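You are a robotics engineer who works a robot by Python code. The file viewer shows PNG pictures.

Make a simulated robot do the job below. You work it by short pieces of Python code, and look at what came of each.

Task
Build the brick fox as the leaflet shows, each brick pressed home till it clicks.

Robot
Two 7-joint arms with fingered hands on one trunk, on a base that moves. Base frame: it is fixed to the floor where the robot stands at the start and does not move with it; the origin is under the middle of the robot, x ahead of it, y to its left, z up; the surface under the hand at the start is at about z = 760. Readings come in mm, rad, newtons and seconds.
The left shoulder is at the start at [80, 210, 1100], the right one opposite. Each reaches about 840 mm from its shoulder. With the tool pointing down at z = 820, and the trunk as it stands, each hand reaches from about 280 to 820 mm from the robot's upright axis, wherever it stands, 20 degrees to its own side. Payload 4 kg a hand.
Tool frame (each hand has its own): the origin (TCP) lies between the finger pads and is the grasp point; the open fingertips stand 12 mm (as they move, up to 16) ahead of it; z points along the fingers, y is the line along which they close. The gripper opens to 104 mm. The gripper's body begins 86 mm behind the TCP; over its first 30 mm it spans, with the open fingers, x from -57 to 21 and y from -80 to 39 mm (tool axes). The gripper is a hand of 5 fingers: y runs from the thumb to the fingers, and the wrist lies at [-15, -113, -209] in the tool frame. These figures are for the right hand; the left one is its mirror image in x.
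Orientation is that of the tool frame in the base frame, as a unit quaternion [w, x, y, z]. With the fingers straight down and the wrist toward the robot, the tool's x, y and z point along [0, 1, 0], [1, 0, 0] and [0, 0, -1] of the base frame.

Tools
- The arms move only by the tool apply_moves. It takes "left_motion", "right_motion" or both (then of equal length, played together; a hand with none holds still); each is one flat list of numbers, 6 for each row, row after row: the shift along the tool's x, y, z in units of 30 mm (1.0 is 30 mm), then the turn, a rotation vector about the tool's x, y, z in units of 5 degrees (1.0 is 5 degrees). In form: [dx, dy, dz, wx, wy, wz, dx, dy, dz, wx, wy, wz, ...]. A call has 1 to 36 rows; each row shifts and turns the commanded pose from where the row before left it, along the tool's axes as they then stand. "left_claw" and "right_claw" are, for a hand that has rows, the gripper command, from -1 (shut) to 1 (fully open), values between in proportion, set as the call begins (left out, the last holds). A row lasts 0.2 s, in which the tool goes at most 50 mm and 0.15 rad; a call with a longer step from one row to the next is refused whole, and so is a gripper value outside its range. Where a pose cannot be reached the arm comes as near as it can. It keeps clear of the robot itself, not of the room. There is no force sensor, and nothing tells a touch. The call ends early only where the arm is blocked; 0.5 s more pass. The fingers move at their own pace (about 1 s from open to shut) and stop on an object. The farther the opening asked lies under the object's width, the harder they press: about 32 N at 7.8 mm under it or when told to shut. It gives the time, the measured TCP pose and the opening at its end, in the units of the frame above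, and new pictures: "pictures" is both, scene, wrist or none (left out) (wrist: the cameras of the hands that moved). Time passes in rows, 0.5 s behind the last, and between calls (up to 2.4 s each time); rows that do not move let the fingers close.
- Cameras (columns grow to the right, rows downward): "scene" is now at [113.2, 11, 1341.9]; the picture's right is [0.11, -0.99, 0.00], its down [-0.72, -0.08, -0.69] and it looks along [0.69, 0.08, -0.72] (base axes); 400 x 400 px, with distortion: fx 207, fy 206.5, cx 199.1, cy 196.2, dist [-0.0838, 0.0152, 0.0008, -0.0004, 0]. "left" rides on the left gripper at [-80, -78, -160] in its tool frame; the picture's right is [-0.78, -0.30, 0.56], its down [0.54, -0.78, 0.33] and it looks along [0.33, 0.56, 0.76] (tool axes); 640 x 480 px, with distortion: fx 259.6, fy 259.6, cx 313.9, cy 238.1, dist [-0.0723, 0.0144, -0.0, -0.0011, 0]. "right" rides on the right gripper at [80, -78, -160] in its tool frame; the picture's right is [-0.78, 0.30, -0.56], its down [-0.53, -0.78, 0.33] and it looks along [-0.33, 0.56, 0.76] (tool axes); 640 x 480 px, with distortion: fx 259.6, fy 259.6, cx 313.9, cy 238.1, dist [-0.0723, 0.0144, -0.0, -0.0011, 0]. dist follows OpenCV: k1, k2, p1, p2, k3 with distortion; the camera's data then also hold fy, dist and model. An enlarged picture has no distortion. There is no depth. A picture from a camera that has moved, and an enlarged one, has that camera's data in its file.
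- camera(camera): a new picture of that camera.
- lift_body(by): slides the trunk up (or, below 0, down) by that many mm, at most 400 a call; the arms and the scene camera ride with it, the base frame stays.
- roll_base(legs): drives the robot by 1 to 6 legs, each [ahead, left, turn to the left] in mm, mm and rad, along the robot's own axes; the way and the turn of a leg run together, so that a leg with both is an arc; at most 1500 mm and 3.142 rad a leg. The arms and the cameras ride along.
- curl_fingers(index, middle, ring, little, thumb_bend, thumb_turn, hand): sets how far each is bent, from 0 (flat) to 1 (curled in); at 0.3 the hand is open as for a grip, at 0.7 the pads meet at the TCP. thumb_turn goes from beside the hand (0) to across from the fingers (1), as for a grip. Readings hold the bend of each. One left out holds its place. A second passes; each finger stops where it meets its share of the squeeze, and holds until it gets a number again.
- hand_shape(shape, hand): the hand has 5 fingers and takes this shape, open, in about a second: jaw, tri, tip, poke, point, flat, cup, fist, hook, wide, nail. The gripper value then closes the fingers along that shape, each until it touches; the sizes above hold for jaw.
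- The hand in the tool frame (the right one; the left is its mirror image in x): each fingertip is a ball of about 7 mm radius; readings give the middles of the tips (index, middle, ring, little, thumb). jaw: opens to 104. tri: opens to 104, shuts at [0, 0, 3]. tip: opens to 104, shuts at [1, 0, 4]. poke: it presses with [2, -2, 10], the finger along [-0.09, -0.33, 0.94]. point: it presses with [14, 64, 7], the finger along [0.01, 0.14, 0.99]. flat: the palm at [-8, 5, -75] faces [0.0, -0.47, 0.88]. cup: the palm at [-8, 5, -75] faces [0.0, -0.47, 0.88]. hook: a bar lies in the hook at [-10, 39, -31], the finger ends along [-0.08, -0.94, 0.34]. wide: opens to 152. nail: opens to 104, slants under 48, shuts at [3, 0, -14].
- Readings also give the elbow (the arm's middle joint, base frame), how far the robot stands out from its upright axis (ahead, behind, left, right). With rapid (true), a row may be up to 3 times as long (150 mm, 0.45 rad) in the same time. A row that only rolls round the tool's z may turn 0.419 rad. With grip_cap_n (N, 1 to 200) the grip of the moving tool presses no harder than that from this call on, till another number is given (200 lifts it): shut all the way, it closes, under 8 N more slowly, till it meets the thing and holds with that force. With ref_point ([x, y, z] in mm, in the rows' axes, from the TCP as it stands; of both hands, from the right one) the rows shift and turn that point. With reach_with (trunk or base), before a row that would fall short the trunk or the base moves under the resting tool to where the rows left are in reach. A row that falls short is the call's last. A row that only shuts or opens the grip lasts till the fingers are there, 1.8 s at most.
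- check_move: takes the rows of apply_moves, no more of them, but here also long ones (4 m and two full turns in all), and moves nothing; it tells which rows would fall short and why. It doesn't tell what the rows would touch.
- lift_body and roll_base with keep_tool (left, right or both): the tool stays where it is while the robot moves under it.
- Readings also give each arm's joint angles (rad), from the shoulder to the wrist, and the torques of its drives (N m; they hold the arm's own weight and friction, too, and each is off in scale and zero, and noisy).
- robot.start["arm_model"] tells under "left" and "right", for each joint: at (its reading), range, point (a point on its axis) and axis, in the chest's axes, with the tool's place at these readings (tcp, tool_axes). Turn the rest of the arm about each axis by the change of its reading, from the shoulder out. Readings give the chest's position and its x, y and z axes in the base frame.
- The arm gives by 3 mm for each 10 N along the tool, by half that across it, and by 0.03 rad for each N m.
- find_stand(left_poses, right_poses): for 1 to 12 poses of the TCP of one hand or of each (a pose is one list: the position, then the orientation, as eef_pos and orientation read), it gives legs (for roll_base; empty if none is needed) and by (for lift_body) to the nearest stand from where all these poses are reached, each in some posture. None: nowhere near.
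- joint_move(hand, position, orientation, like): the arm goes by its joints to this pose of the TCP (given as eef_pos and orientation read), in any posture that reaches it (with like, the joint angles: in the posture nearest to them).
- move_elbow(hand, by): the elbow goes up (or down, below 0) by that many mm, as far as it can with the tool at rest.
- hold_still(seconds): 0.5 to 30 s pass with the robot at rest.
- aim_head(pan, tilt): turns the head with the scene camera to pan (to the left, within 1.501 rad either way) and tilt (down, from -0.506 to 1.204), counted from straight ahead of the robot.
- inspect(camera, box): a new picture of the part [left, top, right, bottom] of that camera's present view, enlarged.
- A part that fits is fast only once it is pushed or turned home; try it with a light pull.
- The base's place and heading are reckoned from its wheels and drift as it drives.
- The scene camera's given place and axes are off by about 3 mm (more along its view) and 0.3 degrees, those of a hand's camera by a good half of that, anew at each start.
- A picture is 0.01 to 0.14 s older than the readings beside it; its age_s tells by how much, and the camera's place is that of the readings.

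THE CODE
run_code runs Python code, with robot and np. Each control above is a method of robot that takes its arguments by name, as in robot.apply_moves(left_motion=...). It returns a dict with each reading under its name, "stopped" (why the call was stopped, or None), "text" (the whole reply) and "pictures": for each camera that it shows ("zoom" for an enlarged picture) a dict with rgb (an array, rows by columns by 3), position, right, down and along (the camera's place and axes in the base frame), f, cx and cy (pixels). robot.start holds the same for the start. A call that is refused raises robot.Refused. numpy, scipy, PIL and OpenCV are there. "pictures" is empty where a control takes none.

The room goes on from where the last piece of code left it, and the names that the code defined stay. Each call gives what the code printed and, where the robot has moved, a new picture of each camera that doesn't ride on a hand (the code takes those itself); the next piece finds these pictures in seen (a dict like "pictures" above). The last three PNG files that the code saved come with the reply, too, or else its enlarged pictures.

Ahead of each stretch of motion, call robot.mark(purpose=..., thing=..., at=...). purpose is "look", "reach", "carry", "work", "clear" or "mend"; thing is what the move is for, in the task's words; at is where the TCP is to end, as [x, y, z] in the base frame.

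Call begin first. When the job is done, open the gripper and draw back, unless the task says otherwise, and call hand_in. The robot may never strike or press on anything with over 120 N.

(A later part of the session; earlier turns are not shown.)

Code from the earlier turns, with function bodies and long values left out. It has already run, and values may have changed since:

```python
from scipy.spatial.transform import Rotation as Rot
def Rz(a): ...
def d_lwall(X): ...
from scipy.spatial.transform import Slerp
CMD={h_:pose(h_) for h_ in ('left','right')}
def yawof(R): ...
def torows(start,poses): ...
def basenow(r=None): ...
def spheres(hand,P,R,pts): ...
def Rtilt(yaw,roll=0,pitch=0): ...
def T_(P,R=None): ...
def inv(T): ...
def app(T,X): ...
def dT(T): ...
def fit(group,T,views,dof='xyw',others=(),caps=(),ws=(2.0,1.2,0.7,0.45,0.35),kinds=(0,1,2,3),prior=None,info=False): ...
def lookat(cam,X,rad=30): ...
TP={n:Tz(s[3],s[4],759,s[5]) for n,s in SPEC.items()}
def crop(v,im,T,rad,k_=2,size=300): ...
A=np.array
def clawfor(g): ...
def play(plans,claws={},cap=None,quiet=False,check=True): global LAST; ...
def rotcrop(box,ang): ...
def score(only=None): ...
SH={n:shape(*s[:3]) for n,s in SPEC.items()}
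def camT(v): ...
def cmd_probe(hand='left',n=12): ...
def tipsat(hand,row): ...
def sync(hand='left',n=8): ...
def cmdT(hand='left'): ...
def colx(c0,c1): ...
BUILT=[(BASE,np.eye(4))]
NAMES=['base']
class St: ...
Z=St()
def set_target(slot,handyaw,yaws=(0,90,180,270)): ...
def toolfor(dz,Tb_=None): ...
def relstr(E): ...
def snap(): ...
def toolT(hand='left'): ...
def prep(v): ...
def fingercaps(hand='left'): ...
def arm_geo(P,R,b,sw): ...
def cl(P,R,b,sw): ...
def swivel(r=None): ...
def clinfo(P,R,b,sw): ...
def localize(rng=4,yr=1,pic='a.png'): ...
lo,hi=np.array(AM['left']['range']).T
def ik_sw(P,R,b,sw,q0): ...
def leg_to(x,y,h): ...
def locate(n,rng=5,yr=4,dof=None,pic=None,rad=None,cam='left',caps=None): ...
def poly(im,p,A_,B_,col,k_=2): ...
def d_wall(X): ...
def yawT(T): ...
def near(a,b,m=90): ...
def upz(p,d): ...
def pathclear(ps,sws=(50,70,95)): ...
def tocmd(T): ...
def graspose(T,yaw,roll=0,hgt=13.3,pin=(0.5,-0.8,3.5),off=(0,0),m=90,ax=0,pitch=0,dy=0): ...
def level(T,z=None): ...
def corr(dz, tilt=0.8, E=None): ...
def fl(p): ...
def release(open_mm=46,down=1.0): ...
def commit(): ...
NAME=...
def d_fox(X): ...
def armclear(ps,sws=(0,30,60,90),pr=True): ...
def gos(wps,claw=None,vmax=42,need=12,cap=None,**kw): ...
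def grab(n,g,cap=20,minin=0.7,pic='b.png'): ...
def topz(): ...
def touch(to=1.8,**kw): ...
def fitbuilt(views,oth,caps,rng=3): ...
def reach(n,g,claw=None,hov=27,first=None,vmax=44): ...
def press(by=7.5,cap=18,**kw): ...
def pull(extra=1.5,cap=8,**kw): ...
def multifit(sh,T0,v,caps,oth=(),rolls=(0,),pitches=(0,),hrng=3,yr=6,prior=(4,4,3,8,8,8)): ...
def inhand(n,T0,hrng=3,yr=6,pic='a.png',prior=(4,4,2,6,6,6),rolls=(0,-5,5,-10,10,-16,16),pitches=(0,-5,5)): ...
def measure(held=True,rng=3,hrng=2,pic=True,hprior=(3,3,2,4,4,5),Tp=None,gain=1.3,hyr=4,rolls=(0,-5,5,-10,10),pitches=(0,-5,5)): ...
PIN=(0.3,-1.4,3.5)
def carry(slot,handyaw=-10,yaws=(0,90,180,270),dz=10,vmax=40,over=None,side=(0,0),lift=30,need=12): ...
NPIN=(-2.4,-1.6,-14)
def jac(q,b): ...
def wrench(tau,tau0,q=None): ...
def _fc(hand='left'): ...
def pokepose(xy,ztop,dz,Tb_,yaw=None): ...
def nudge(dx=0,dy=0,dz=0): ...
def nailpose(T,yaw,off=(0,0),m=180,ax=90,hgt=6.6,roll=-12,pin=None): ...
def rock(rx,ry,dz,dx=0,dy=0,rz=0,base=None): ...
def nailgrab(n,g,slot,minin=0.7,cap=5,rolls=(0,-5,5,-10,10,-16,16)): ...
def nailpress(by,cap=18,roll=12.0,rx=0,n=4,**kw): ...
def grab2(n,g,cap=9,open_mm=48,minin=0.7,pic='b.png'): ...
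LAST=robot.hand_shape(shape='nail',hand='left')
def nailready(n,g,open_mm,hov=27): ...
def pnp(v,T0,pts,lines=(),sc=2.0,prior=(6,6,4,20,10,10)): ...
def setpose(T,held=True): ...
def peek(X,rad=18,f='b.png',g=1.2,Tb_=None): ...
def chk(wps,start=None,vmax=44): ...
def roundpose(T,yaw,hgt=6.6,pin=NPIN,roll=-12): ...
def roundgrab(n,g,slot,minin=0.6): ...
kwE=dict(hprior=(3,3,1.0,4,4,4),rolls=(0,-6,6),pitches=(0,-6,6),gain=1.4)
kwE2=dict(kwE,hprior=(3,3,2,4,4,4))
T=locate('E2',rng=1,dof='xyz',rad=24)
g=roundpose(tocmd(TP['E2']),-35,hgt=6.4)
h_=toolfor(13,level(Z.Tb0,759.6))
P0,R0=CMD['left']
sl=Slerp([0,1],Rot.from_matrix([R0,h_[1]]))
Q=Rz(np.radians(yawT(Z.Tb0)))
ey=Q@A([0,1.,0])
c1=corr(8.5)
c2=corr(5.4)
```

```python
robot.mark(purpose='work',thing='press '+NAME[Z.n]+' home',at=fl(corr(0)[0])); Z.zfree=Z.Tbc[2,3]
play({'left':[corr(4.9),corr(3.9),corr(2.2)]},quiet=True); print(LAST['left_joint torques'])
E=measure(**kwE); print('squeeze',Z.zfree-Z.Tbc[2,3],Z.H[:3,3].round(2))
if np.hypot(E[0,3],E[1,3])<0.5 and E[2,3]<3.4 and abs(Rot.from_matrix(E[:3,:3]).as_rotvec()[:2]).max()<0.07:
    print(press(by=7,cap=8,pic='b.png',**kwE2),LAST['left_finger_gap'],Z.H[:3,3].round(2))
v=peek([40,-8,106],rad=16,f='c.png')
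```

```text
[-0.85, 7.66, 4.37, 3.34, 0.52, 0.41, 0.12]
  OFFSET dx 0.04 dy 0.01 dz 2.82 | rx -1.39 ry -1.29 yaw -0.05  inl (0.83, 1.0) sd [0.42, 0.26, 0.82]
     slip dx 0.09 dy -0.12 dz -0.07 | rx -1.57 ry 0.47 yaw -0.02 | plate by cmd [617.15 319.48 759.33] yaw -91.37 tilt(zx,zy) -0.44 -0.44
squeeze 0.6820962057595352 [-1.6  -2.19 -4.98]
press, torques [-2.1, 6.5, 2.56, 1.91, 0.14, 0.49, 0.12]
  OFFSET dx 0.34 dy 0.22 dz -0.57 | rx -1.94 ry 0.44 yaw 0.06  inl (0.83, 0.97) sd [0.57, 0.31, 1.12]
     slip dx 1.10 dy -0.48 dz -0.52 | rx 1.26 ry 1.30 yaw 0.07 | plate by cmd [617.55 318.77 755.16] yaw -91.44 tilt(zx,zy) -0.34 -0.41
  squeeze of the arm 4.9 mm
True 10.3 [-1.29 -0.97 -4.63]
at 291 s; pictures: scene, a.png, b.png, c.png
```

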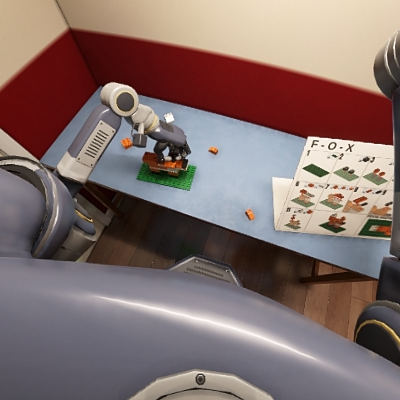

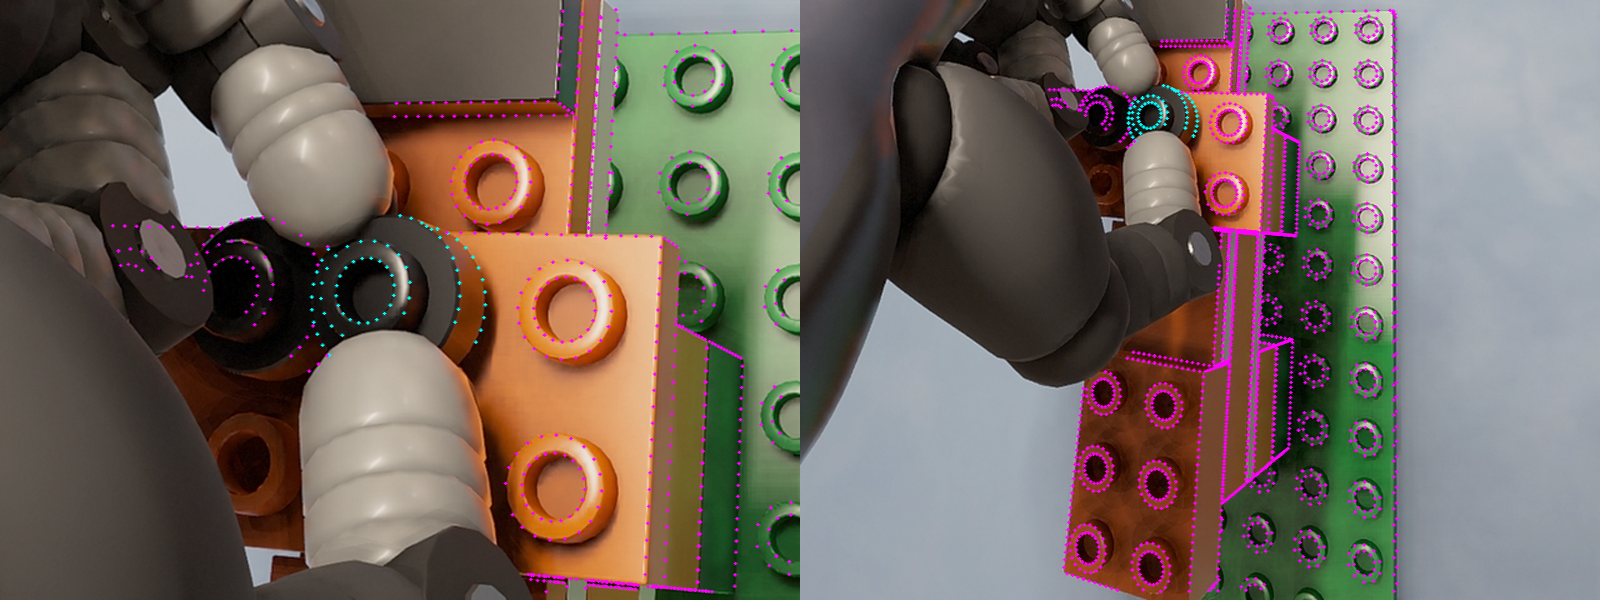

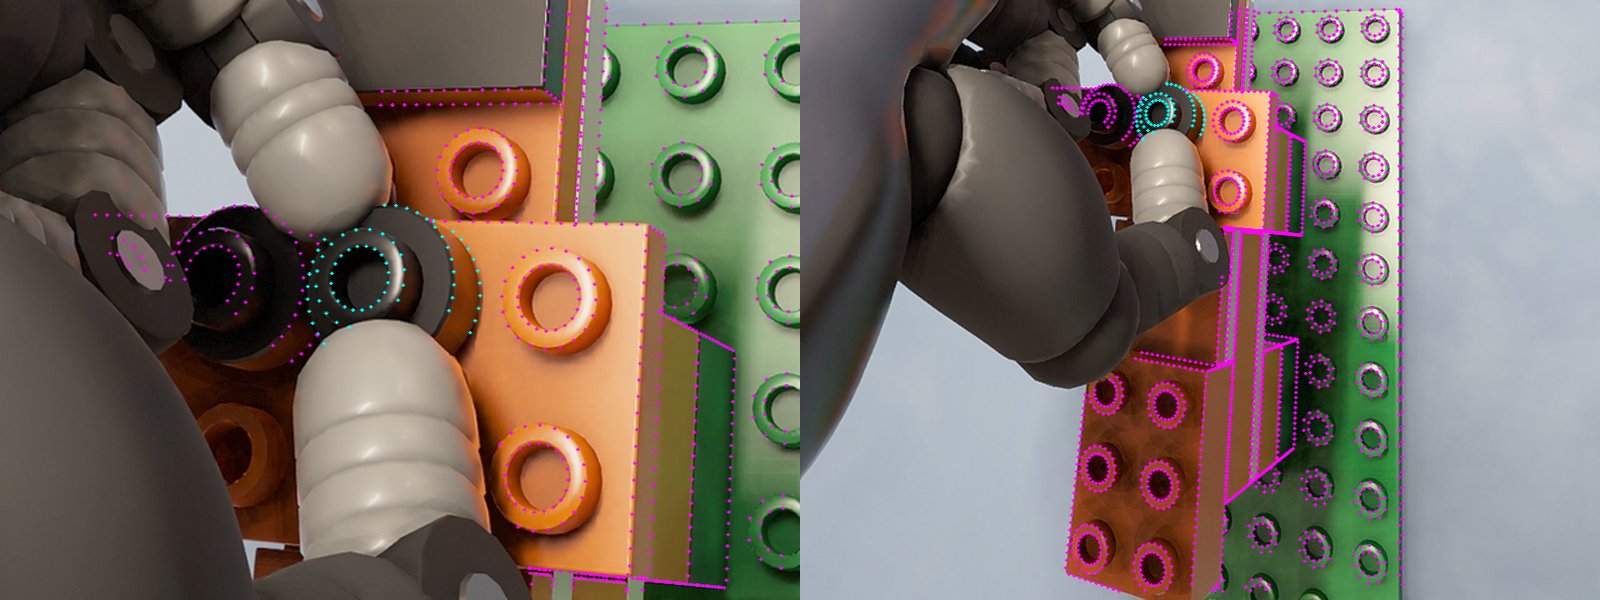

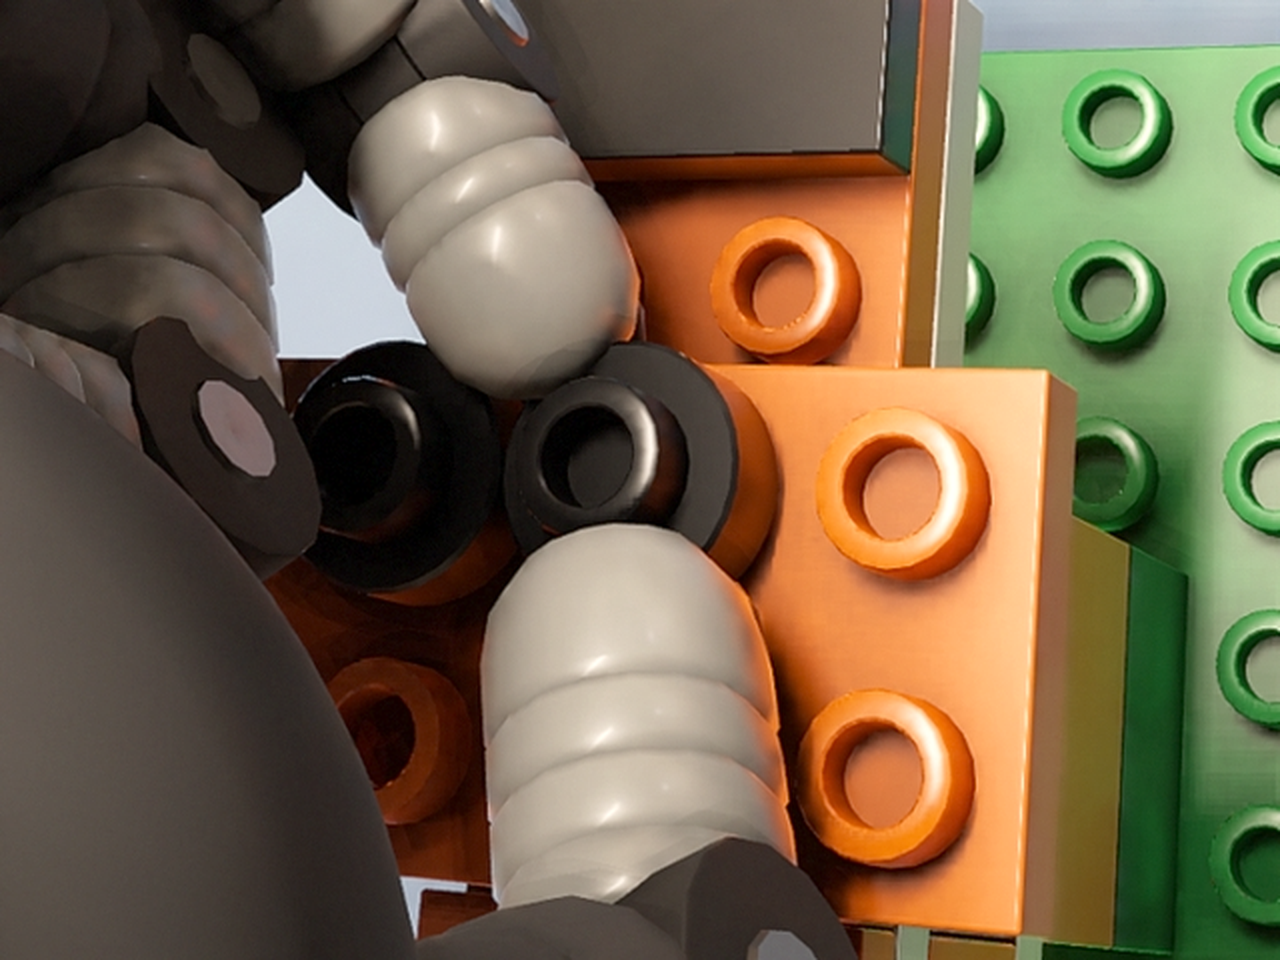

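```python
play({'left':[nudge(0,0,-1.6)]},quiet=True); print(LAST['left_joint torques'])
E=measure(pic=False,**kwE2)
ok=pull(extra=0.5,cap=5,pic=False,**kwE2); print(ok,LAST['left_joint torques'],LAST['left_finger_gap'])
assert ok
robot.mark(purpose='clear',thing=NAME[Z.n],at=fl(CMD['left'][0]+[0,0,25]))
play({'left':[nudge(0,0,0),nudge(0,0,2.5),nudge(0,0,10),nudge(0,0,24)]},{'left':clawfor(16)},quiet=True); print(LAST['left_finger_gap'])
E=measure(held=False,Tp=Z.Tb0@Z.Tl,hprior=(3,3,3,4,4,4),rolls=(0,),pitches=(0,),gain=1.4)
v=peek([40,-2,106],rad=18)
def zfit(n_or_sh,Tl,v,Tb_=None,dof='z',oth=None):
    Tb_=Z.Tb if Tb_ is None else Tb_; sh=SH[n_or_sh] if isinstance(n_or_sh,str) else n_or_sh
    ob=[(s,Tb_@T) for s,T in BUILT if np.abs(T-Tl).max()>0.01]
    T=fit(sh,Tb_@Tl,[v],dof,others=ob,caps=fingercaps(),ws=(1.0,0.7,0.5,0.35,0.3)); 
    return relstr(inv(Tb_@T_(Tl[:3,3]))@T@inv(T_([0,0,0],Tl[:3,:3]))),fit.q
print(zfit('E2',Z.Tl,v)); print(zfit('E1',BUILT[-1][1],v))
```

```text
[-1.58, 5.09, 1.39, 1.14, -0.18, 0.59, 0.03]
  OFFSET dx 0.31 dy 0.40 dz -1.01 | rx -1.94 ry 1.48 yaw 0.04  inl (0.82, 0.96) sd [0.57, 0.31, 1.12]
     slip dx 0.24 dy 0.07 dz -0.23 | rx 0.93 ry 0.44 yaw 0.05 | plate by cmd [617.57 318.70 753.75] yaw -91.38 tilt(zx,zy) -0.34 -0.40
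pull
  OFFSET dx 0.09 dy 0.04 dz -0.37 | rx -2.23 ry 2.29 yaw -0.02  inl (0.83, 0.96) sd [0.6, 0.33, 1.19]
     slip dx -0.54 dy 0.23 dz -0.02 | rx 0.58 ry 0.44 yaw 0.03 | plate by cmd [617.73 318.77 759.84] yaw -91.31 tilt(zx,zy) -0.48 -0.31
True [-1.43, 8.18, 5.04, 3.91, 0.65, 0.57, 0.19] 9.9
17.1
  OFFSET dx 0.12 dy 0.07 dz -0.04 | rx -1.19 ry 1.49 yaw 0.01  inl (0.85, 0.97) sd [0.67, 0.35, 1.53]
     slip - | plate by cmd [618.52 318.62 759.86] yaw -91.30 tilt(zx,zy) -0.43 -0.40
('dx -0.00 dy -0.00 dz 0.61 | rx 0.00 ry -0.00 yaw 0.00', {'n': 77, 'inl': 0.84, 'med': 0.107, 'sd': [0.17]})
('dx 0.00 dy 0.00 dz -0.32 | rx -0.00 ry 0.00 yaw -0.00', {'n': 76, 'inl': 0.95, 'med': 0.062, 'sd': [0.14]})
at 294 s; pictures: scene, a.png, b.png
```

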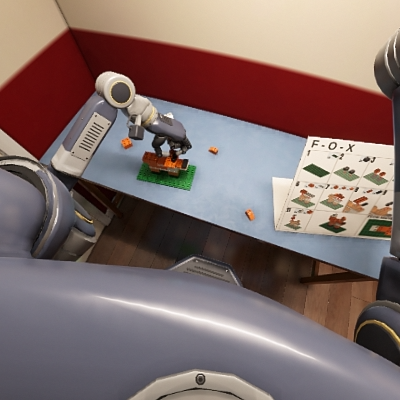

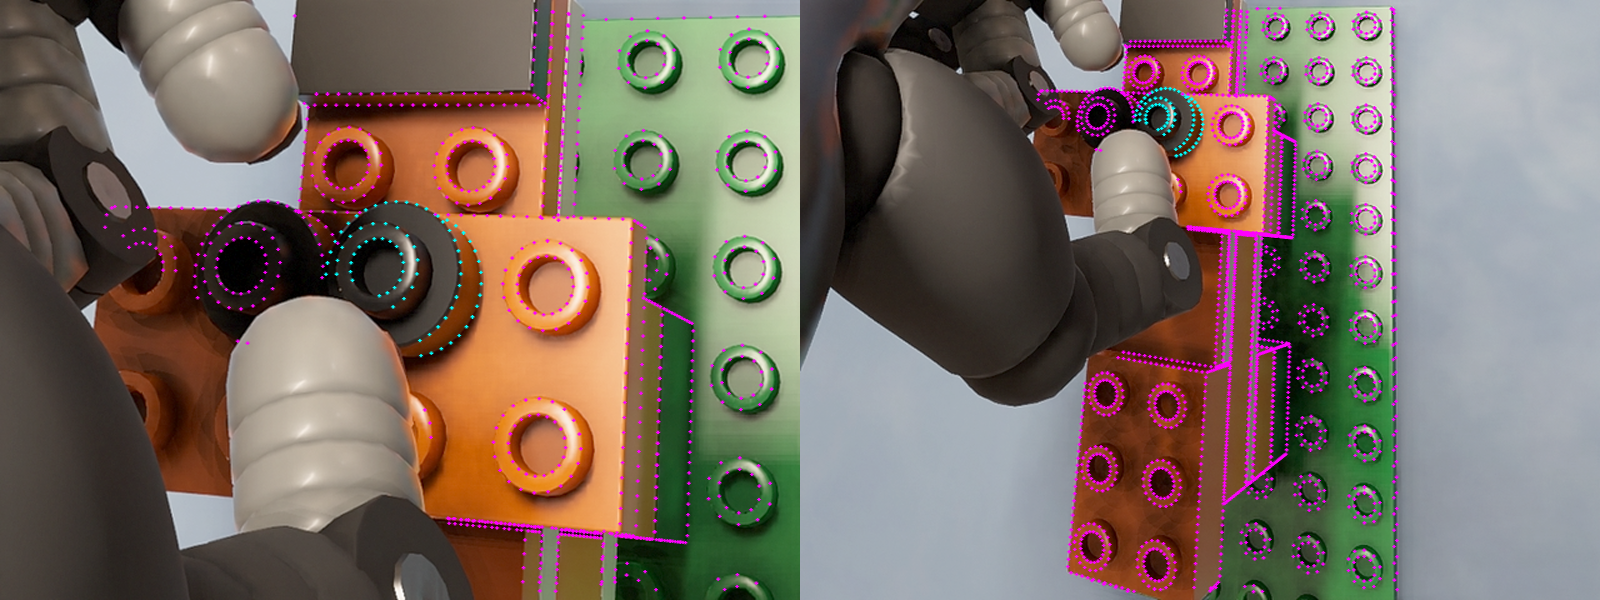

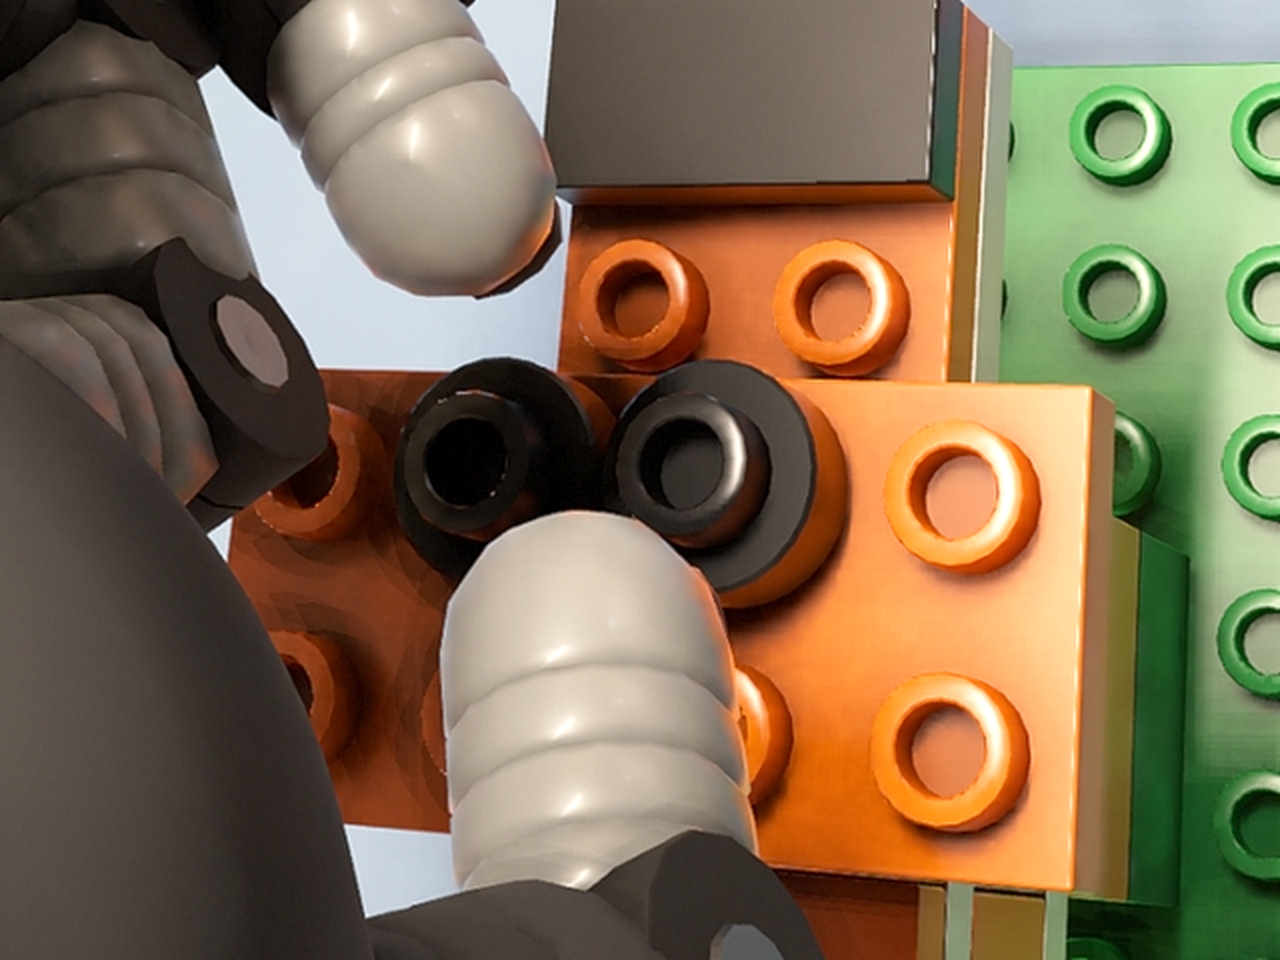

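```python
commit()
v=lookat('left',app(Z.Tb,[36,-4,104]),26)
caps=fingercaps()
iB=NAMES.index('P24'); ob=[(s,Z.Tb@T) for i,(s,T) in enumerate(BUILT) if i!=iB]
Tbrow=fit(BUILT[iB][0],Z.Tb@BUILT[iB][1],[v],'xyzuvw',others=ob,caps=caps,prior=(1,1,0.5,1,1,1),ws=(0.6,0.4,0.3,0.3)); Tb2=Tbrow@inv(BUILT[iB][1]); print(relstr(inv(Z.Tb@T_(BUILT[iB][1][:3,3]))@Tbrow@inv(T_([0,0,0],BUILT[iB][1][:3,:3]))),fit.q)
for n in ('E1','E2'):
    Tl=BUILT[NAMES.index(n)][1]
    for dof in ('z','uv','zuv'): print(n,dof,zfit(n,Tl,v,Tb2,dof))
```

```text
dx -0.07 dy -0.03 dz 0.01 | rx 0.03 ry 0.20 yaw 0.14 {'n': 209, 'inl': 0.89, 'med': 0.071, 'sd': [0.16, 0.1, 0.35, 0.5, 0.41, 0.12]}
E1 z ('dx 0.00 dy 0.00 dz -0.22 | rx -0.00 ry -0.00 yaw 0.00', {'n': 72, 'inl': 0.92, 'med': 0.075, 'sd': [0.15]})
E1 uv ('dx -0.00 dy 0.00 dz 0.00 | rx 0.55 ry 0.37 yaw 0.00', {'n': 72, 'inl': 0.94, 'med': 0.06, 'sd': [0.42, 0.43]})
E1 zuv ('dx 0.00 dy 0.00 dz -0.40 | rx -0.47 ry 0.63 yaw -0.00', {'n': 72, 'inl': 0.92, 'med': 0.055, 'sd': [0.31, 0.49, 0.95]})
E2 z ('dx -0.01 dy -0.00 dz 0.82 | rx 0.00 ry -0.00 yaw -0.00', {'n': 77, 'inl': 0.84, 'med': 0.098, 'sd': [0.17]})
E2 uv ('dx 0.00 dy 0.00 dz 0.00 | rx -1.84 ry 2.17 yaw -0.00', {'n': 78, 'inl': 0.99, 'med': 0.044, 'sd': [0.48, 0.41]})
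E2 zuv ('dx -0.00 dy -0.00 dz 0.29 | rx -1.10 ry 1.91 yaw 0.01', {'n': 78, 'inl': 0.96, 'med': 0.035, 'sd': [0.36, 0.59, 0.96]})
at 294 s; pictures: 1115_zoom.png
```

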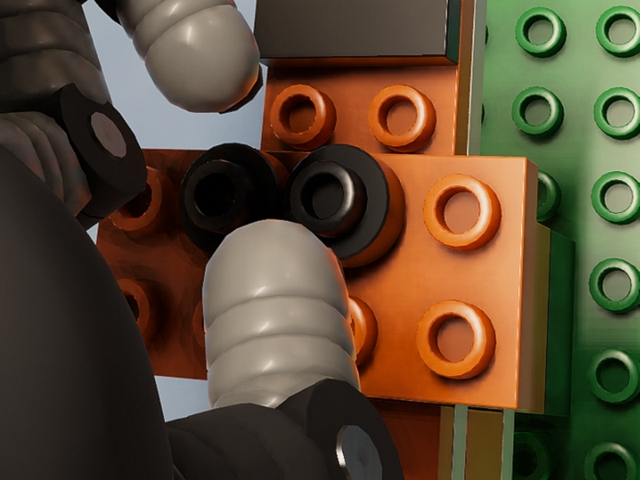

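```python
robot.mark(purpose='work',thing='press '+NAME['E2']+' home',at=fl(nudge(0,0,-17)[0]))
print(app(inv(Z.Tb)@Z.tT,np.array(LAST['left_fingertips'])[[0,4]]).round(1))
play({'left':[nudge(-0.3,-0.3,-4),nudge(-0.6,-0.6,-9)]},{'left':-1},cap=10,quiet=True)
E=measure(held=False,Tp=Z.Tb0@Z.Tl,hprior=(3,3,3,4,4,4),rolls=(0,),pitches=(0,),gain=1.4)
tp=app(inv(Z.Tb)@Z.tT,np.array(LAST['left_fingertips'])[[0,4]]); print(tp.round(1),tp.mean(0).round(1),LAST['left_finger_gap'])
```

```text
[[ 5.640e+01 -1.000e-01  1.342e+02]
 [ 2.810e+01 -1.490e+01  1.386e+02]]
  OFFSET dx 0.15 dy 0.20 dz -0.15 | rx 0.29 ry 0.75 yaw 0.04  inl (0.82, 1.0) sd [1.17, 0.57, 2.62]
     slip - | plate by cmd [618.20 318.44 760.09] yaw -91.28 tilt(zx,zy) -0.47 -0.43
[[ 45.3  -6.6 124.2]
 [ 32.5 -12.6 128.9]] [ 38.9  -9.6 126.5] 1.3
at 295 s; pictures: scene, a.png
```

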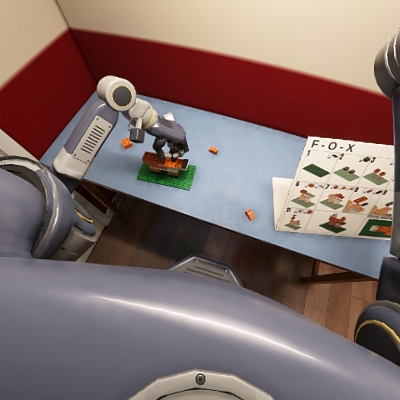

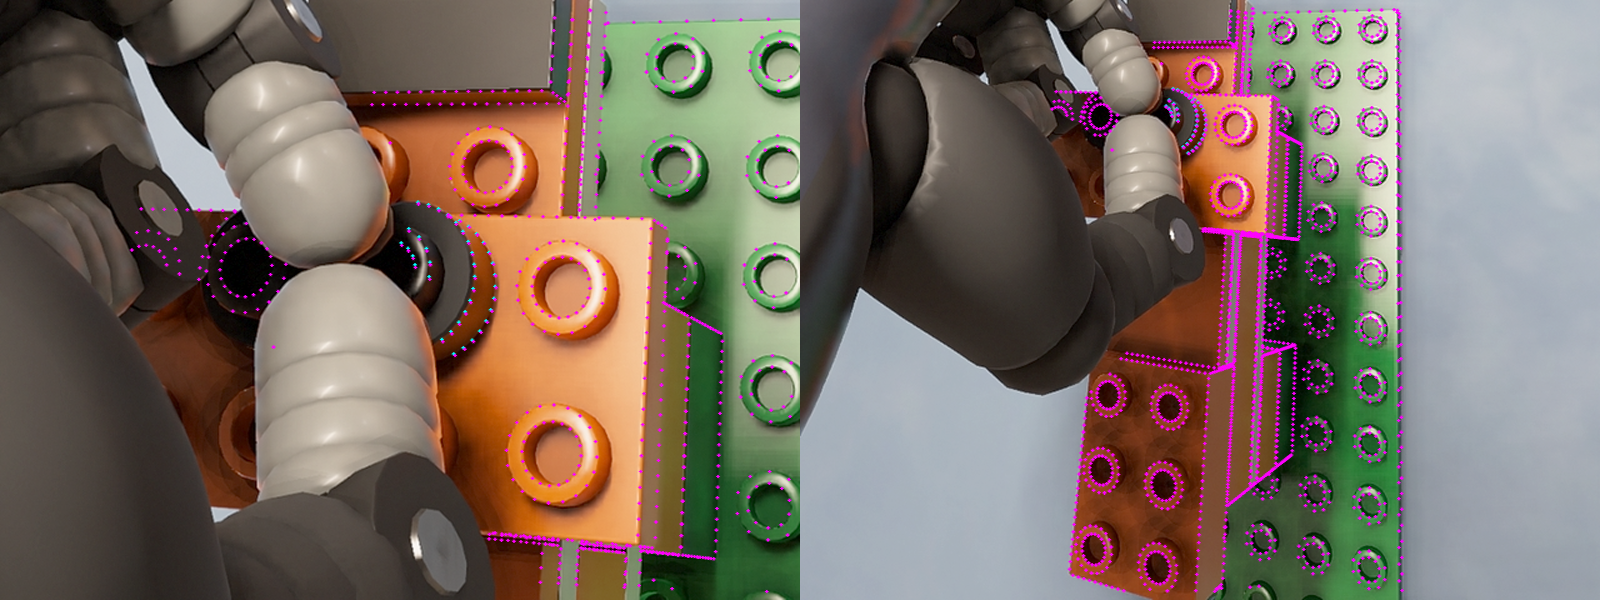

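```python
Z.zfree=Z.Tbc[2,3]; b0=CMD['left']
play({'left':[nudge(-3.5,-0.9,-1),nudge(-5.0,-1.2,-3),nudge(-5.0,-1.2,-6),nudge(-5.0,-1.2,-9.3)]},quiet=True); print(LAST['left_joint torques'])
E=measure(held=False,Tp=Z.Tb0@Z.Tl,hprior=(3,3,3,4,4,4),rolls=(0,),pitches=(0,),gain=1.4); print('squeeze',Z.zfree-Z.Tbc[2,3])
tp=app(inv(Z.Tb)@Z.tT,np.array(LAST['left_fingertips'])[[0,4]]); print(tp.round(1))
v=peek([40,-6,108],rad=16)
```

```text
[-0.82, 7.12, 3.87, 2.55, 0.26, 0.39, 0.06]
  OFFSET dx 0.10 dy 0.19 dz -0.24 | rx 0.93 ry 0.22 yaw 0.01  inl (0.82, 0.97) sd [0.94, 0.52, 2.44]
     slip - | plate by cmd [617.69 318.78 757.39] yaw -91.31 tilt(zx,zy) -0.35 -0.57
squeeze 2.6982363298133123
[[ 39.2  -8.4 119.7]
 [ 29.3 -12.  121.2]]
at 296 s; pictures: scene, a.png, b.png
```

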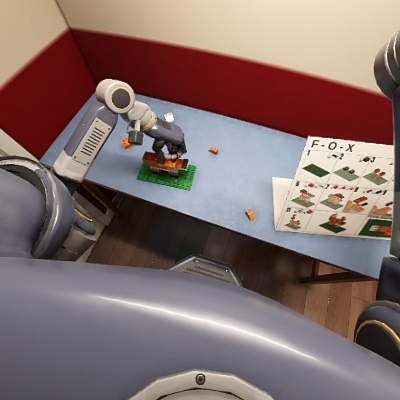

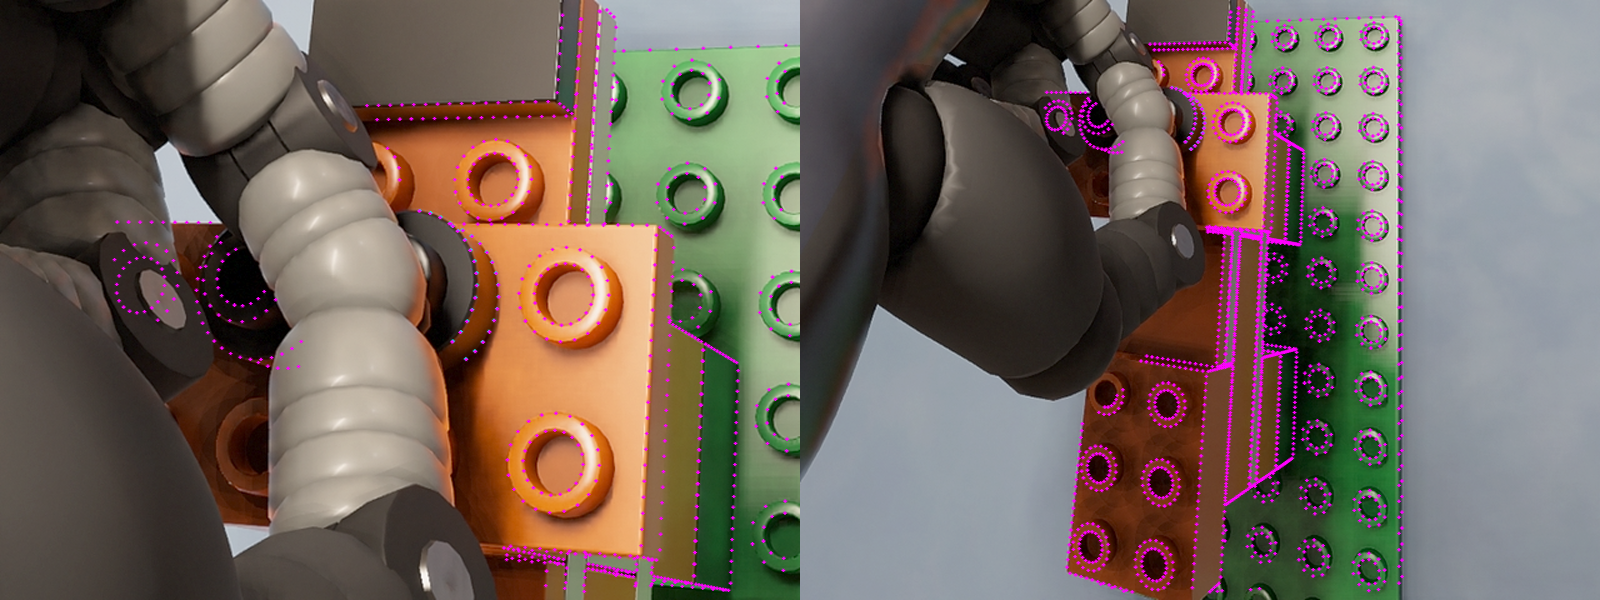

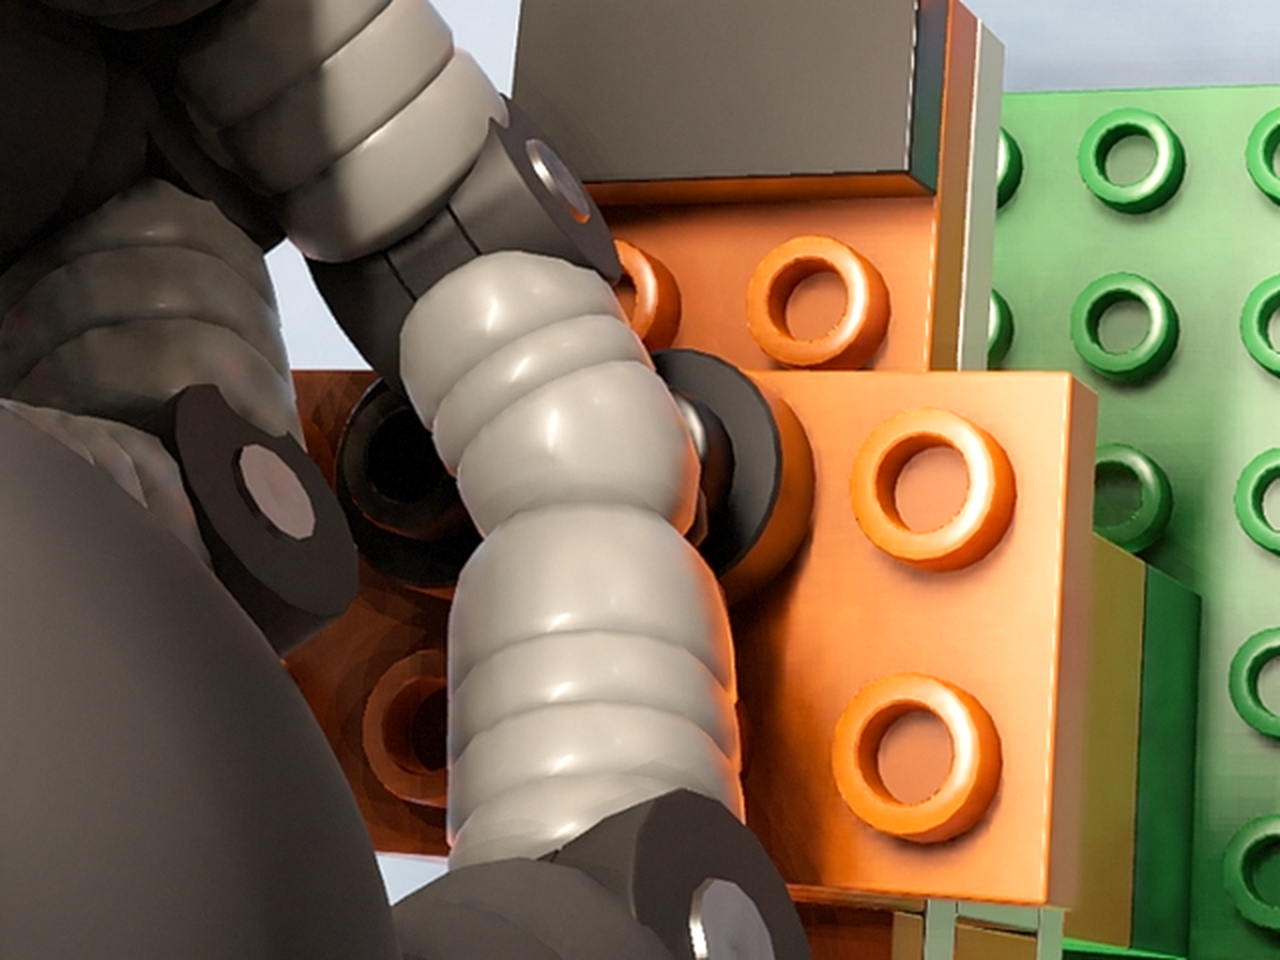

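```python
play({'left':[nudge(0,0,-1.5),nudge(0,0,-3.0)]},quiet=True); print(LAST['left_joint torques'])
robot.mark(purpose='clear',thing=NAME['E2'],at=fl(nudge(0,0,32)[0]))
play({'left':[nudge(0,0,5),nudge(0,0,14),nudge(0,0,32)]},quiet=True)
E=measure(held=False,Tp=Z.Tb0@Z.Tl,hprior=(3,3,3,4,4,4),rolls=(0,),pitches=(0,),gain=1.4,pic=False)
def eyecheck():
    v=lookat('left',app(Z.Tb,[36,-4,104]),26); caps=fingercaps()
    iB=NAMES.index('P24'); ob=[(s,Z.Tb@T) for i,(s,T) in enumerate(BUILT) if i!=iB]
    Tbrow=fit(BUILT[iB][0],Z.Tb@BUILT[iB][1],[v],'xyzuvw',others=ob,caps=caps,prior=(1,1,0.5,1,1,1),ws=(0.6,0.4,0.3,0.3)); Tb2=Tbrow@inv(BUILT[iB][1]); print('brow',relstr(inv(Z.Tb@T_(BUILT[iB][1][:3,3]))@Tbrow@inv(T_([0,0,0],BUILT[iB][1][:3,:3]))),fit.q)
    for n in ('E1','E2'):
        Tl=BUILT[NAMES.index(n)][1]
        for dof in ('z','uv'):
            try: print(n,dof,zfit(n,Tl,v,Tb2,dof))
            except Exception as e: print(n,'hidden')
eyecheck(); v=peek([40,-2,106],rad=18)
```

```text
[-1.36, 6.35, 2.24, 1.32, -0.35, 0.09, -0.03]
  OFFSET dx -0.06 dy -0.18 dz 0.00 | rx -0.49 ry 0.03 yaw -0.00  inl (0.83, 1.0) sd [0.84, 0.52, 1.96]
     slip - | plate by cmd [619.09 319.16 759.93] yaw -91.27 tilt(zx,zy) -0.40 -0.47
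brow dx -0.06 dy -0.00 dz -0.09 | rx 0.05 ry 0.09 yaw 0.12 {'n': 250, 'inl': 0.96, 'med': 0.047, 'sd': [0.14, 0.09, 0.3, 0.43, 0.28, 0.1]}
E1 z ('dx -0.01 dy -0.00 dz 0.61 | rx -0.00 ry 0.00 yaw -0.00', {'n': 5, 'inl': 0.4, 'med': 0.121, 'sd': [0.57]})
E1 uv ('dx 0.00 dy 0.00 dz 0.00 | rx -2.48 ry -10.72 yaw -0.19', {'n': 5, 'inl': 0.4, 'med': 0.113, 'sd': [8.46, 3.64]})
E2 z ('dx -0.00 dy -0.00 dz 0.06 | rx 0.00 ry -0.00 yaw -0.00', {'n': 90, 'inl': 0.98, 'med': 0.051, 'sd': [0.15]})
E2 uv ('dx -0.00 dy 0.00 dz 0.00 | rx -0.04 ry 0.24 yaw 0.00', {'n': 90, 'inl': 0.96, 'med': 0.053, 'sd': [0.39, 0.44]})
at 298 s; pictures: scene, b.png
```

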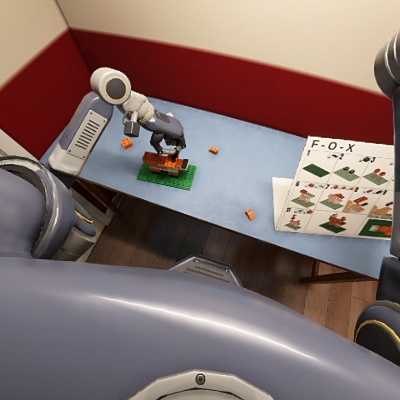

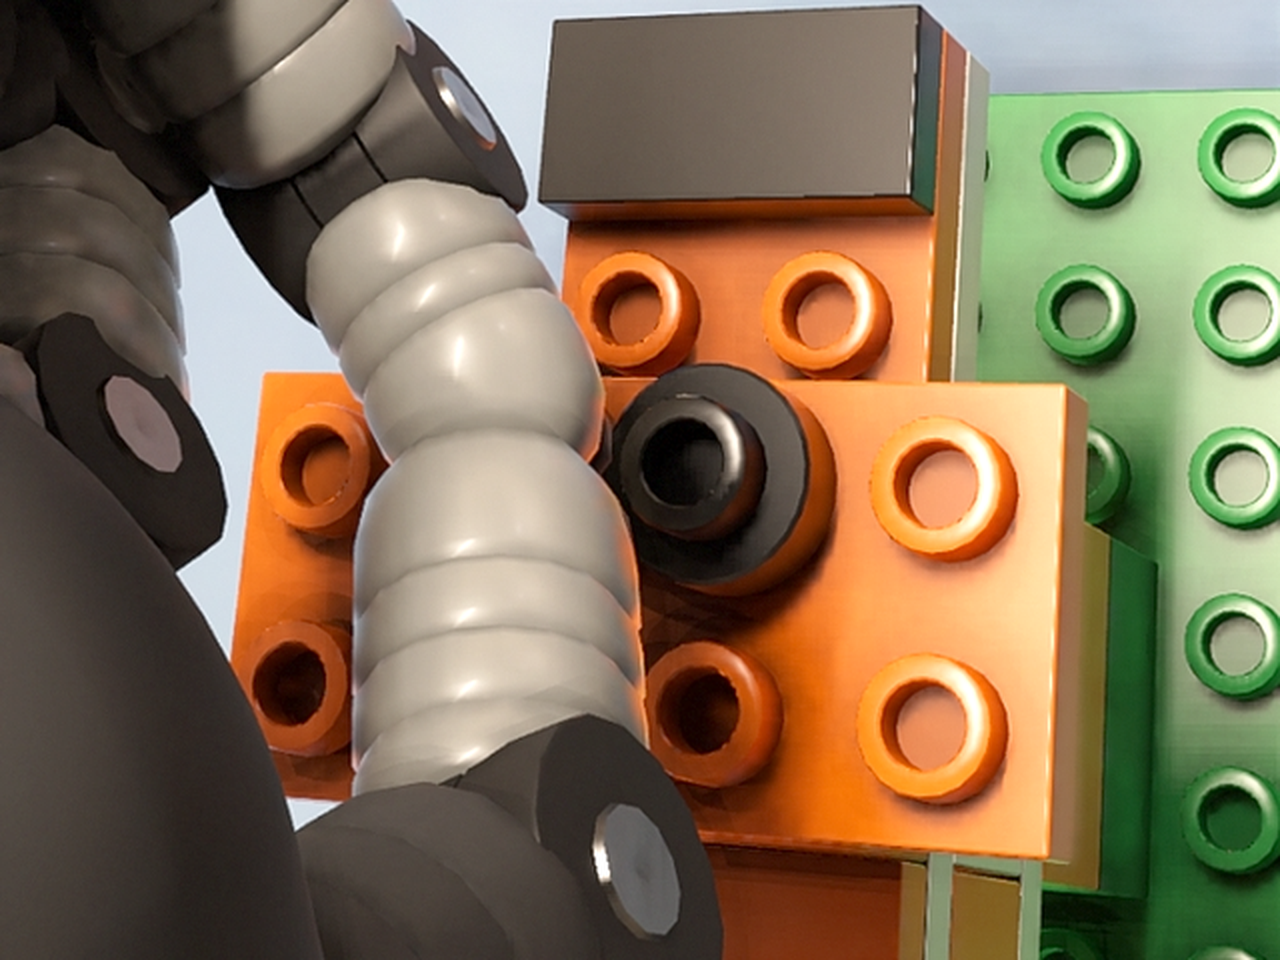

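```python
sh=SH['S1']; print(sh['N'].round(2),sh['D'].round(2),sh['studs'],sh['h'])
def dry(wps,vmax=60):
    allp=[CMD['left']]
    for w in wps: allp.append(w)
    rows=[]; 
    t=robot.check_move(left_motion=torows(CMD['left'],wps))['text']; return t.split('\n')[0][:330]
def pin_pose(X,yaw,roll,pin): R=Rtilt(yaw,roll,0); return (A(X,float)-R@A(pin),R)
earA=app(Z.Tb0,[28,24,117]); s1=app(TP['S1'],[-4,0,14])
up=upz(CMD['left'],20)
for roll in (0,-25,25):
    seq=[up,pin_pose(s1+[0,0,60],-22,roll,PIN),pin_pose(s1,-22,roll,PIN),pin_pose(s1+[0,0,130],-60,roll,PIN),pin_pose(earA+[60,-40,40],-120,roll,PIN),pin_pose(earA+[0,0,30],-181,roll,PIN),pin_pose(earA,-181,roll,PIN)]
    print('side, place -181, roll',roll,dry(seq))
    seq=[up,pin_pose(s1+[0,0,120],10,roll,PIN),pin_pose(s1+[0,0,60],90,roll,PIN),pin_pose(s1+[0,0,30],157,roll,PIN),pin_pose(s1,157,roll,PIN)]
    print('side, pick 157, roll',roll,dry(seq))
s1=app(TP['S1'],[0,0,7]); eA=app(Z.Tb0,[32,24,110])
print('end grip S1',dry([up,pin_pose(s1+[0,0,120],0,-12,NPIN),pin_pose(s1,67,-12,NPIN),pin_pose(s1+[0,0,120],0,-12,NPIN),pin_pose(eA,-91,-12,NPIN)]))
s2=app(TP['S2'],[0,0,7]); eB=app(Z.Tb0,[32,-24,110])
print('end grip S2',dry([up,pin_pose(s2+[0,50,120],-100,-12,NPIN),pin_pose(s2,-138,-12,NPIN),pin_pose(s2+[0,50,120],-100,-12,NPIN),pin_pose(eB,-91,-12,NPIN)]))
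armclear([pin_pose(s2,-138,-12,NPIN)]); armclear([pin_pose(app(TP['S2'],[-4,0,14]),-48,0,PIN)]); armclear([pin_pose(s1,67,-12,NPIN)])
```

```text
[[ 0.    0.   -1.  ]
 [ 1.    0.   -0.  ]
 [ 0.71  0.    0.71]
 [ 0.    0.    1.  ]
 [-1.    0.   -0.  ]
 [ 0.    1.    0.  ]
 [ 0.   -1.    0.  ]] [ 0.   15.75 13.41 19.   15.75  7.75  7.75] [[-8.  0.]] 19.0
side, place -181, roll 0 every row is in reach
side, pick 157, roll 0 left hand would fall short: row 4, 5 (row 4: joint 4, 7 at its end (1 is at the shoulder); short by 5.0 mm and 0.14 rad; the last pose is in reach with the trunk moved by -100.0 mm; with reach_with the robot looks for a place from which the rows are in reach)
side, place -181, roll -25 every row is in reach
side, pick 157, roll -25 left hand would fall short: row 4, 5 (row 4: joint 6, 7 at its end (1 is at the shoulder); short by 7.0 mm and 0.279 rad; no clear posture reaches the last pose from here; it does with the base 100.0 mm ahead and 0.0 to the left; it does with the tool turned by [-0.192, -0.436, -0.227] rad about the base axes; with reach_with th
side, place -181, roll 25 every row is in reach
side, pick 157, roll 25 left hand would fall short: row 3, 4, 5 (row 3: joint 4 at its end (1 is at the shoulder); short by 3.0 mm and 0.052 rad; no clear posture reaches the last pose from here; it does with the base 100.0 mm ahead and 0.0 to the left; it does with the tool turned by [-0.192, -0.436, 0.227] rad about the base axes; with reach_with the
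end grip S1 every row is in reach
end grip S2 every row is in reach
  clear fox/leaflet/wall/left wall [ 66.  14. 230. 406.]
  clear fox/leaflet/wall/left wall [ 98.  43. 321. 326.]
  clear fox/leaflet/wall/left wall [ 54. 111. 147. 363.]
at 298 s; pictures: scene
```

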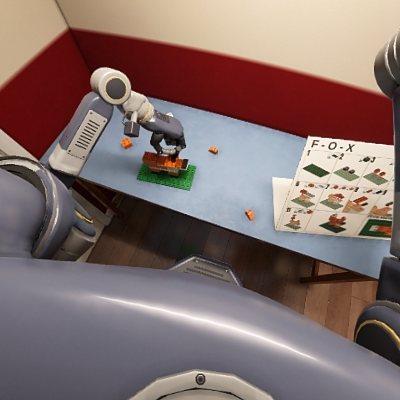

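```python
b=basenow(); print(b,lo.round(2),hi.round(2))
q0=np.array(LAST['left_joint angles'])
tip=app(Z.Tb0,[-44,0,121])
for nm,X in (('ear',earA),('tip',tip)):
  for roll in (0,-15):
    for sw in (50,70,90,110,130):
        q=q0.copy()
        for yw in (-90,-120,-150,-181):
            P,R=pin_pose(X,yw,roll,PIN); q,e=ik_sw(P,R,b,sw,q)
        pts,d=arm_geo(P,R,b,sw); Xs,r=spheres('left',P,R,pts)
        print(nm,roll,sw,q.round(2),round(e,2),'elbow',pts[3].round(0),'lwall',round((d_lwall(Xs)-r).min()),'wall',round((d_wall(Xs)-r).min()))
print(LAST["left joints allow a turn about the tool's z of"])
```

```text
[186.6, 118.4, -0.094, 1170.0] [-1.87 -1.15 -2.57  0.03 -2.86 -2.01 -3.  ] [1.87 2.16 2.57 2.57 2.86 2.01 3.  ]
ear 0 50 [ 0.61  1.31 -1.52  1.2   1.73 -1.98 -2.39] 0.67 elbow [ 512.  437. 1015.] lwall 296 wall 146
ear 0 70 [ 0.6   1.35 -1.56  1.18  1.78 -1.98 -2.4 ] 0.29 elbow [ 524.  467. 1069.] lwall 264 wall 146
ear 0 90 [ 0.59  1.43 -1.66  1.16  1.88 -1.94 -2.43] 0.0 elbow [ 536.  477. 1130.] lwall 253 wall 146
ear 0 110 [ 0.54  1.61 -1.95  1.16  2.15 -1.76 -2.52] 0.0 elbow [ 545.  465. 1191.] lwall 264 wall 146
ear 0 130 [ 0.44  1.77 -2.26  1.16  2.43 -1.62 -2.64] 0.0 elbow [ 551.  433. 1245.] lwall 295 wall 146
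ear -15 50 [ 0.47  1.39 -1.68  1.15  1.75 -1.98 -2.23] 0.85 elbow [ 525.  405. 1014.] lwall 326 wall 139
ear -15 70 [ 0.47  1.42 -1.71  1.14  1.79 -1.98 -2.24] 0.48 elbow [ 541.  433. 1065.] lwall 296 wall 139
ear -15 90 [ 0.45  1.45 -1.75  1.12  1.84 -1.98 -2.26] 0.12 elbow [ 554.  441. 1124.] lwall 287 wall 139
ear -15 110 [ 0.4   1.58 -1.96  1.11  2.04 -1.86 -2.32] 0.0 elbow [ 563.  428. 1183.] lwall 298 wall 139
ear -15 130 [ 0.31  1.74 -2.27  1.11  2.31 -1.71 -2.42] 0.0 elbow [ 567.  396. 1235.] lwall 329 wall 139
tip 0 50 [ 0.83  1.35 -1.6   1.33  1.73 -1.98 -2.49] 0.81 elbow [ 476.  482. 1007.] lwall 257 wall 178
tip 0 70 [ 0.83  1.39 -1.63  1.31  1.77 -1.98 -2.5 ] 0.4 elbow [ 484.  516. 1066.] lwall 221 wall 178
tip 0 90 [ 0.81  1.43 -1.67  1.29  1.83 -1.98 -2.52] 0.0 elbow [ 495.  529. 1132.] lwall 207 wall 178
tip 0 110 [ 0.76  1.63 -1.95  1.29  2.08 -1.78 -2.6 ] 0.0 elbow [ 507.  518. 1198.] lwall 217 wall 178
tip 0 130 [ 0.65  1.81 -2.25  1.29  2.35 -1.62 -2.73] 0.0 elbow [ 519.  484. 1256.] lwall 248 wall 178
tip -15 50 [ 0.71  1.41 -1.72  1.32  1.71 -1.98 -2.3 ] 0.97 elbow [ 491.  457. 1003.] lwall 279 wall 171
tip -15 70 [ 0.7   1.44 -1.74  1.31  1.74 -1.98 -2.31] 0.57 elbow [ 505.  490. 1061.] lwall 245 wall 171
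tip -15 90 [ 0.68  1.48 -1.78  1.29  1.79 -1.98 -2.33] 0.16 elbow [ 518.  501. 1126.] lwall 232 wall 171
tip -15 110 [ 0.63  1.61 -1.97  1.28  1.97 -1.86 -2.38] 0.0 elbow [ 531.  488. 1192.] lwall 243 wall 171
tip -15 130 [ 0.52  1.79 -2.26  1.28  2.23 -1.68 -2.48] 0.0 elbow [ 540.  454. 1250.] lwall 276 wall 171
[2.793, -1.396]
at 298 s; pictures: none, as the robot has not moved
```

```python
TPIN=(-0.5,-1.2,3.8)
def slopepose(T,yaw,x=-4.5,hgt=14.0,pin=TPIN,roll=0): return graspose(T,yaw,roll=roll,hgt=hgt,pin=pin,off=(x,0),m=180,ax=90)
g=slopepose(TP['S2'],-48); print(g[0],yawof(g[1]))
robot.mark(purpose='reach',thing=NAME['S2'],at=fl(g[0]))
P0,R0=CMD['left']; sl=Slerp([0,1],Rot.from_matrix([R0,g[1]]))
gos([(P0+[-25,-80,4],sl(0.4).as_matrix()),(g[0]+[8,28,58],sl(0.95).as_matrix()),upz(g,34)],claw=clawfor(40),cap=200,vmax=44,need=20)
LAST=robot.hand_shape(shape='tip',hand='left'); snap()
TP['S2']=locate('S2',rng=6,yr=6,dof='xyzw',pic='a.png')
```

```text
[519.8254126   18.47644078 777.70373546] -48.55330909515166
  clear fox/leaflet/wall/left wall [ 98.  38. 268. 156.]
left t 300.1 P [519.   18.2 813.1] yaw -48.6 P-cmd [-0.8 -0.3  1.4] rot err [ 0.03  0.26 -0.08] gap 38.8 stopped None 
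   q [0.454, 0.497, -1.543, 1.953, 0.218, -1.351, 0.508] elbow [410.4, 390.6, 907.7] chest z 1167.8
S2 [517.03 16.68 758.25] yaw -137.25 tilt(zx,zy) 0.00 0.00 inl 0.82 n 165 moved [ 1.7  0.6 -1.7]
Traceback (most recent call last):
  File "code162", line 9, in <module>
    TP['S2']=locate('S2',rng=6,yr=6,dof='xyzw',pic='a.png')
             ~~~~~~^^^^^^^^^^^^^^^^^^^^^^^^^^^^^^^^^^^^^^^^
  File "code44", line 14, in locate
    if pic: Image.fromarray(draw(v,[(sh,T)],caps=caps,gain=1.3,k_=1.5)).save(pic)
                            ~~~~^^^^^^^^^^^^^^^^^^^^^^^^^^^^^^^^^^^^^^
  File "code21", line 126, in draw
    im=up(np.clip(255*(np.asarray(v['rgb'])/255.)**(1/gain),0,255).astype(np.uint8),k_).copy(); allp=[]
       ~~^^^^^^^^^^^^^^^^^^^^^^^^^^^^^^^^^^^^^^^^^^^^^^^^^^^^^^^^^^^^^^^^^^^^^^^^^^^^^^
TypeError: 'tuple' object is not callable
at 301 s; pictures: scene, 1152_zoom.png
```

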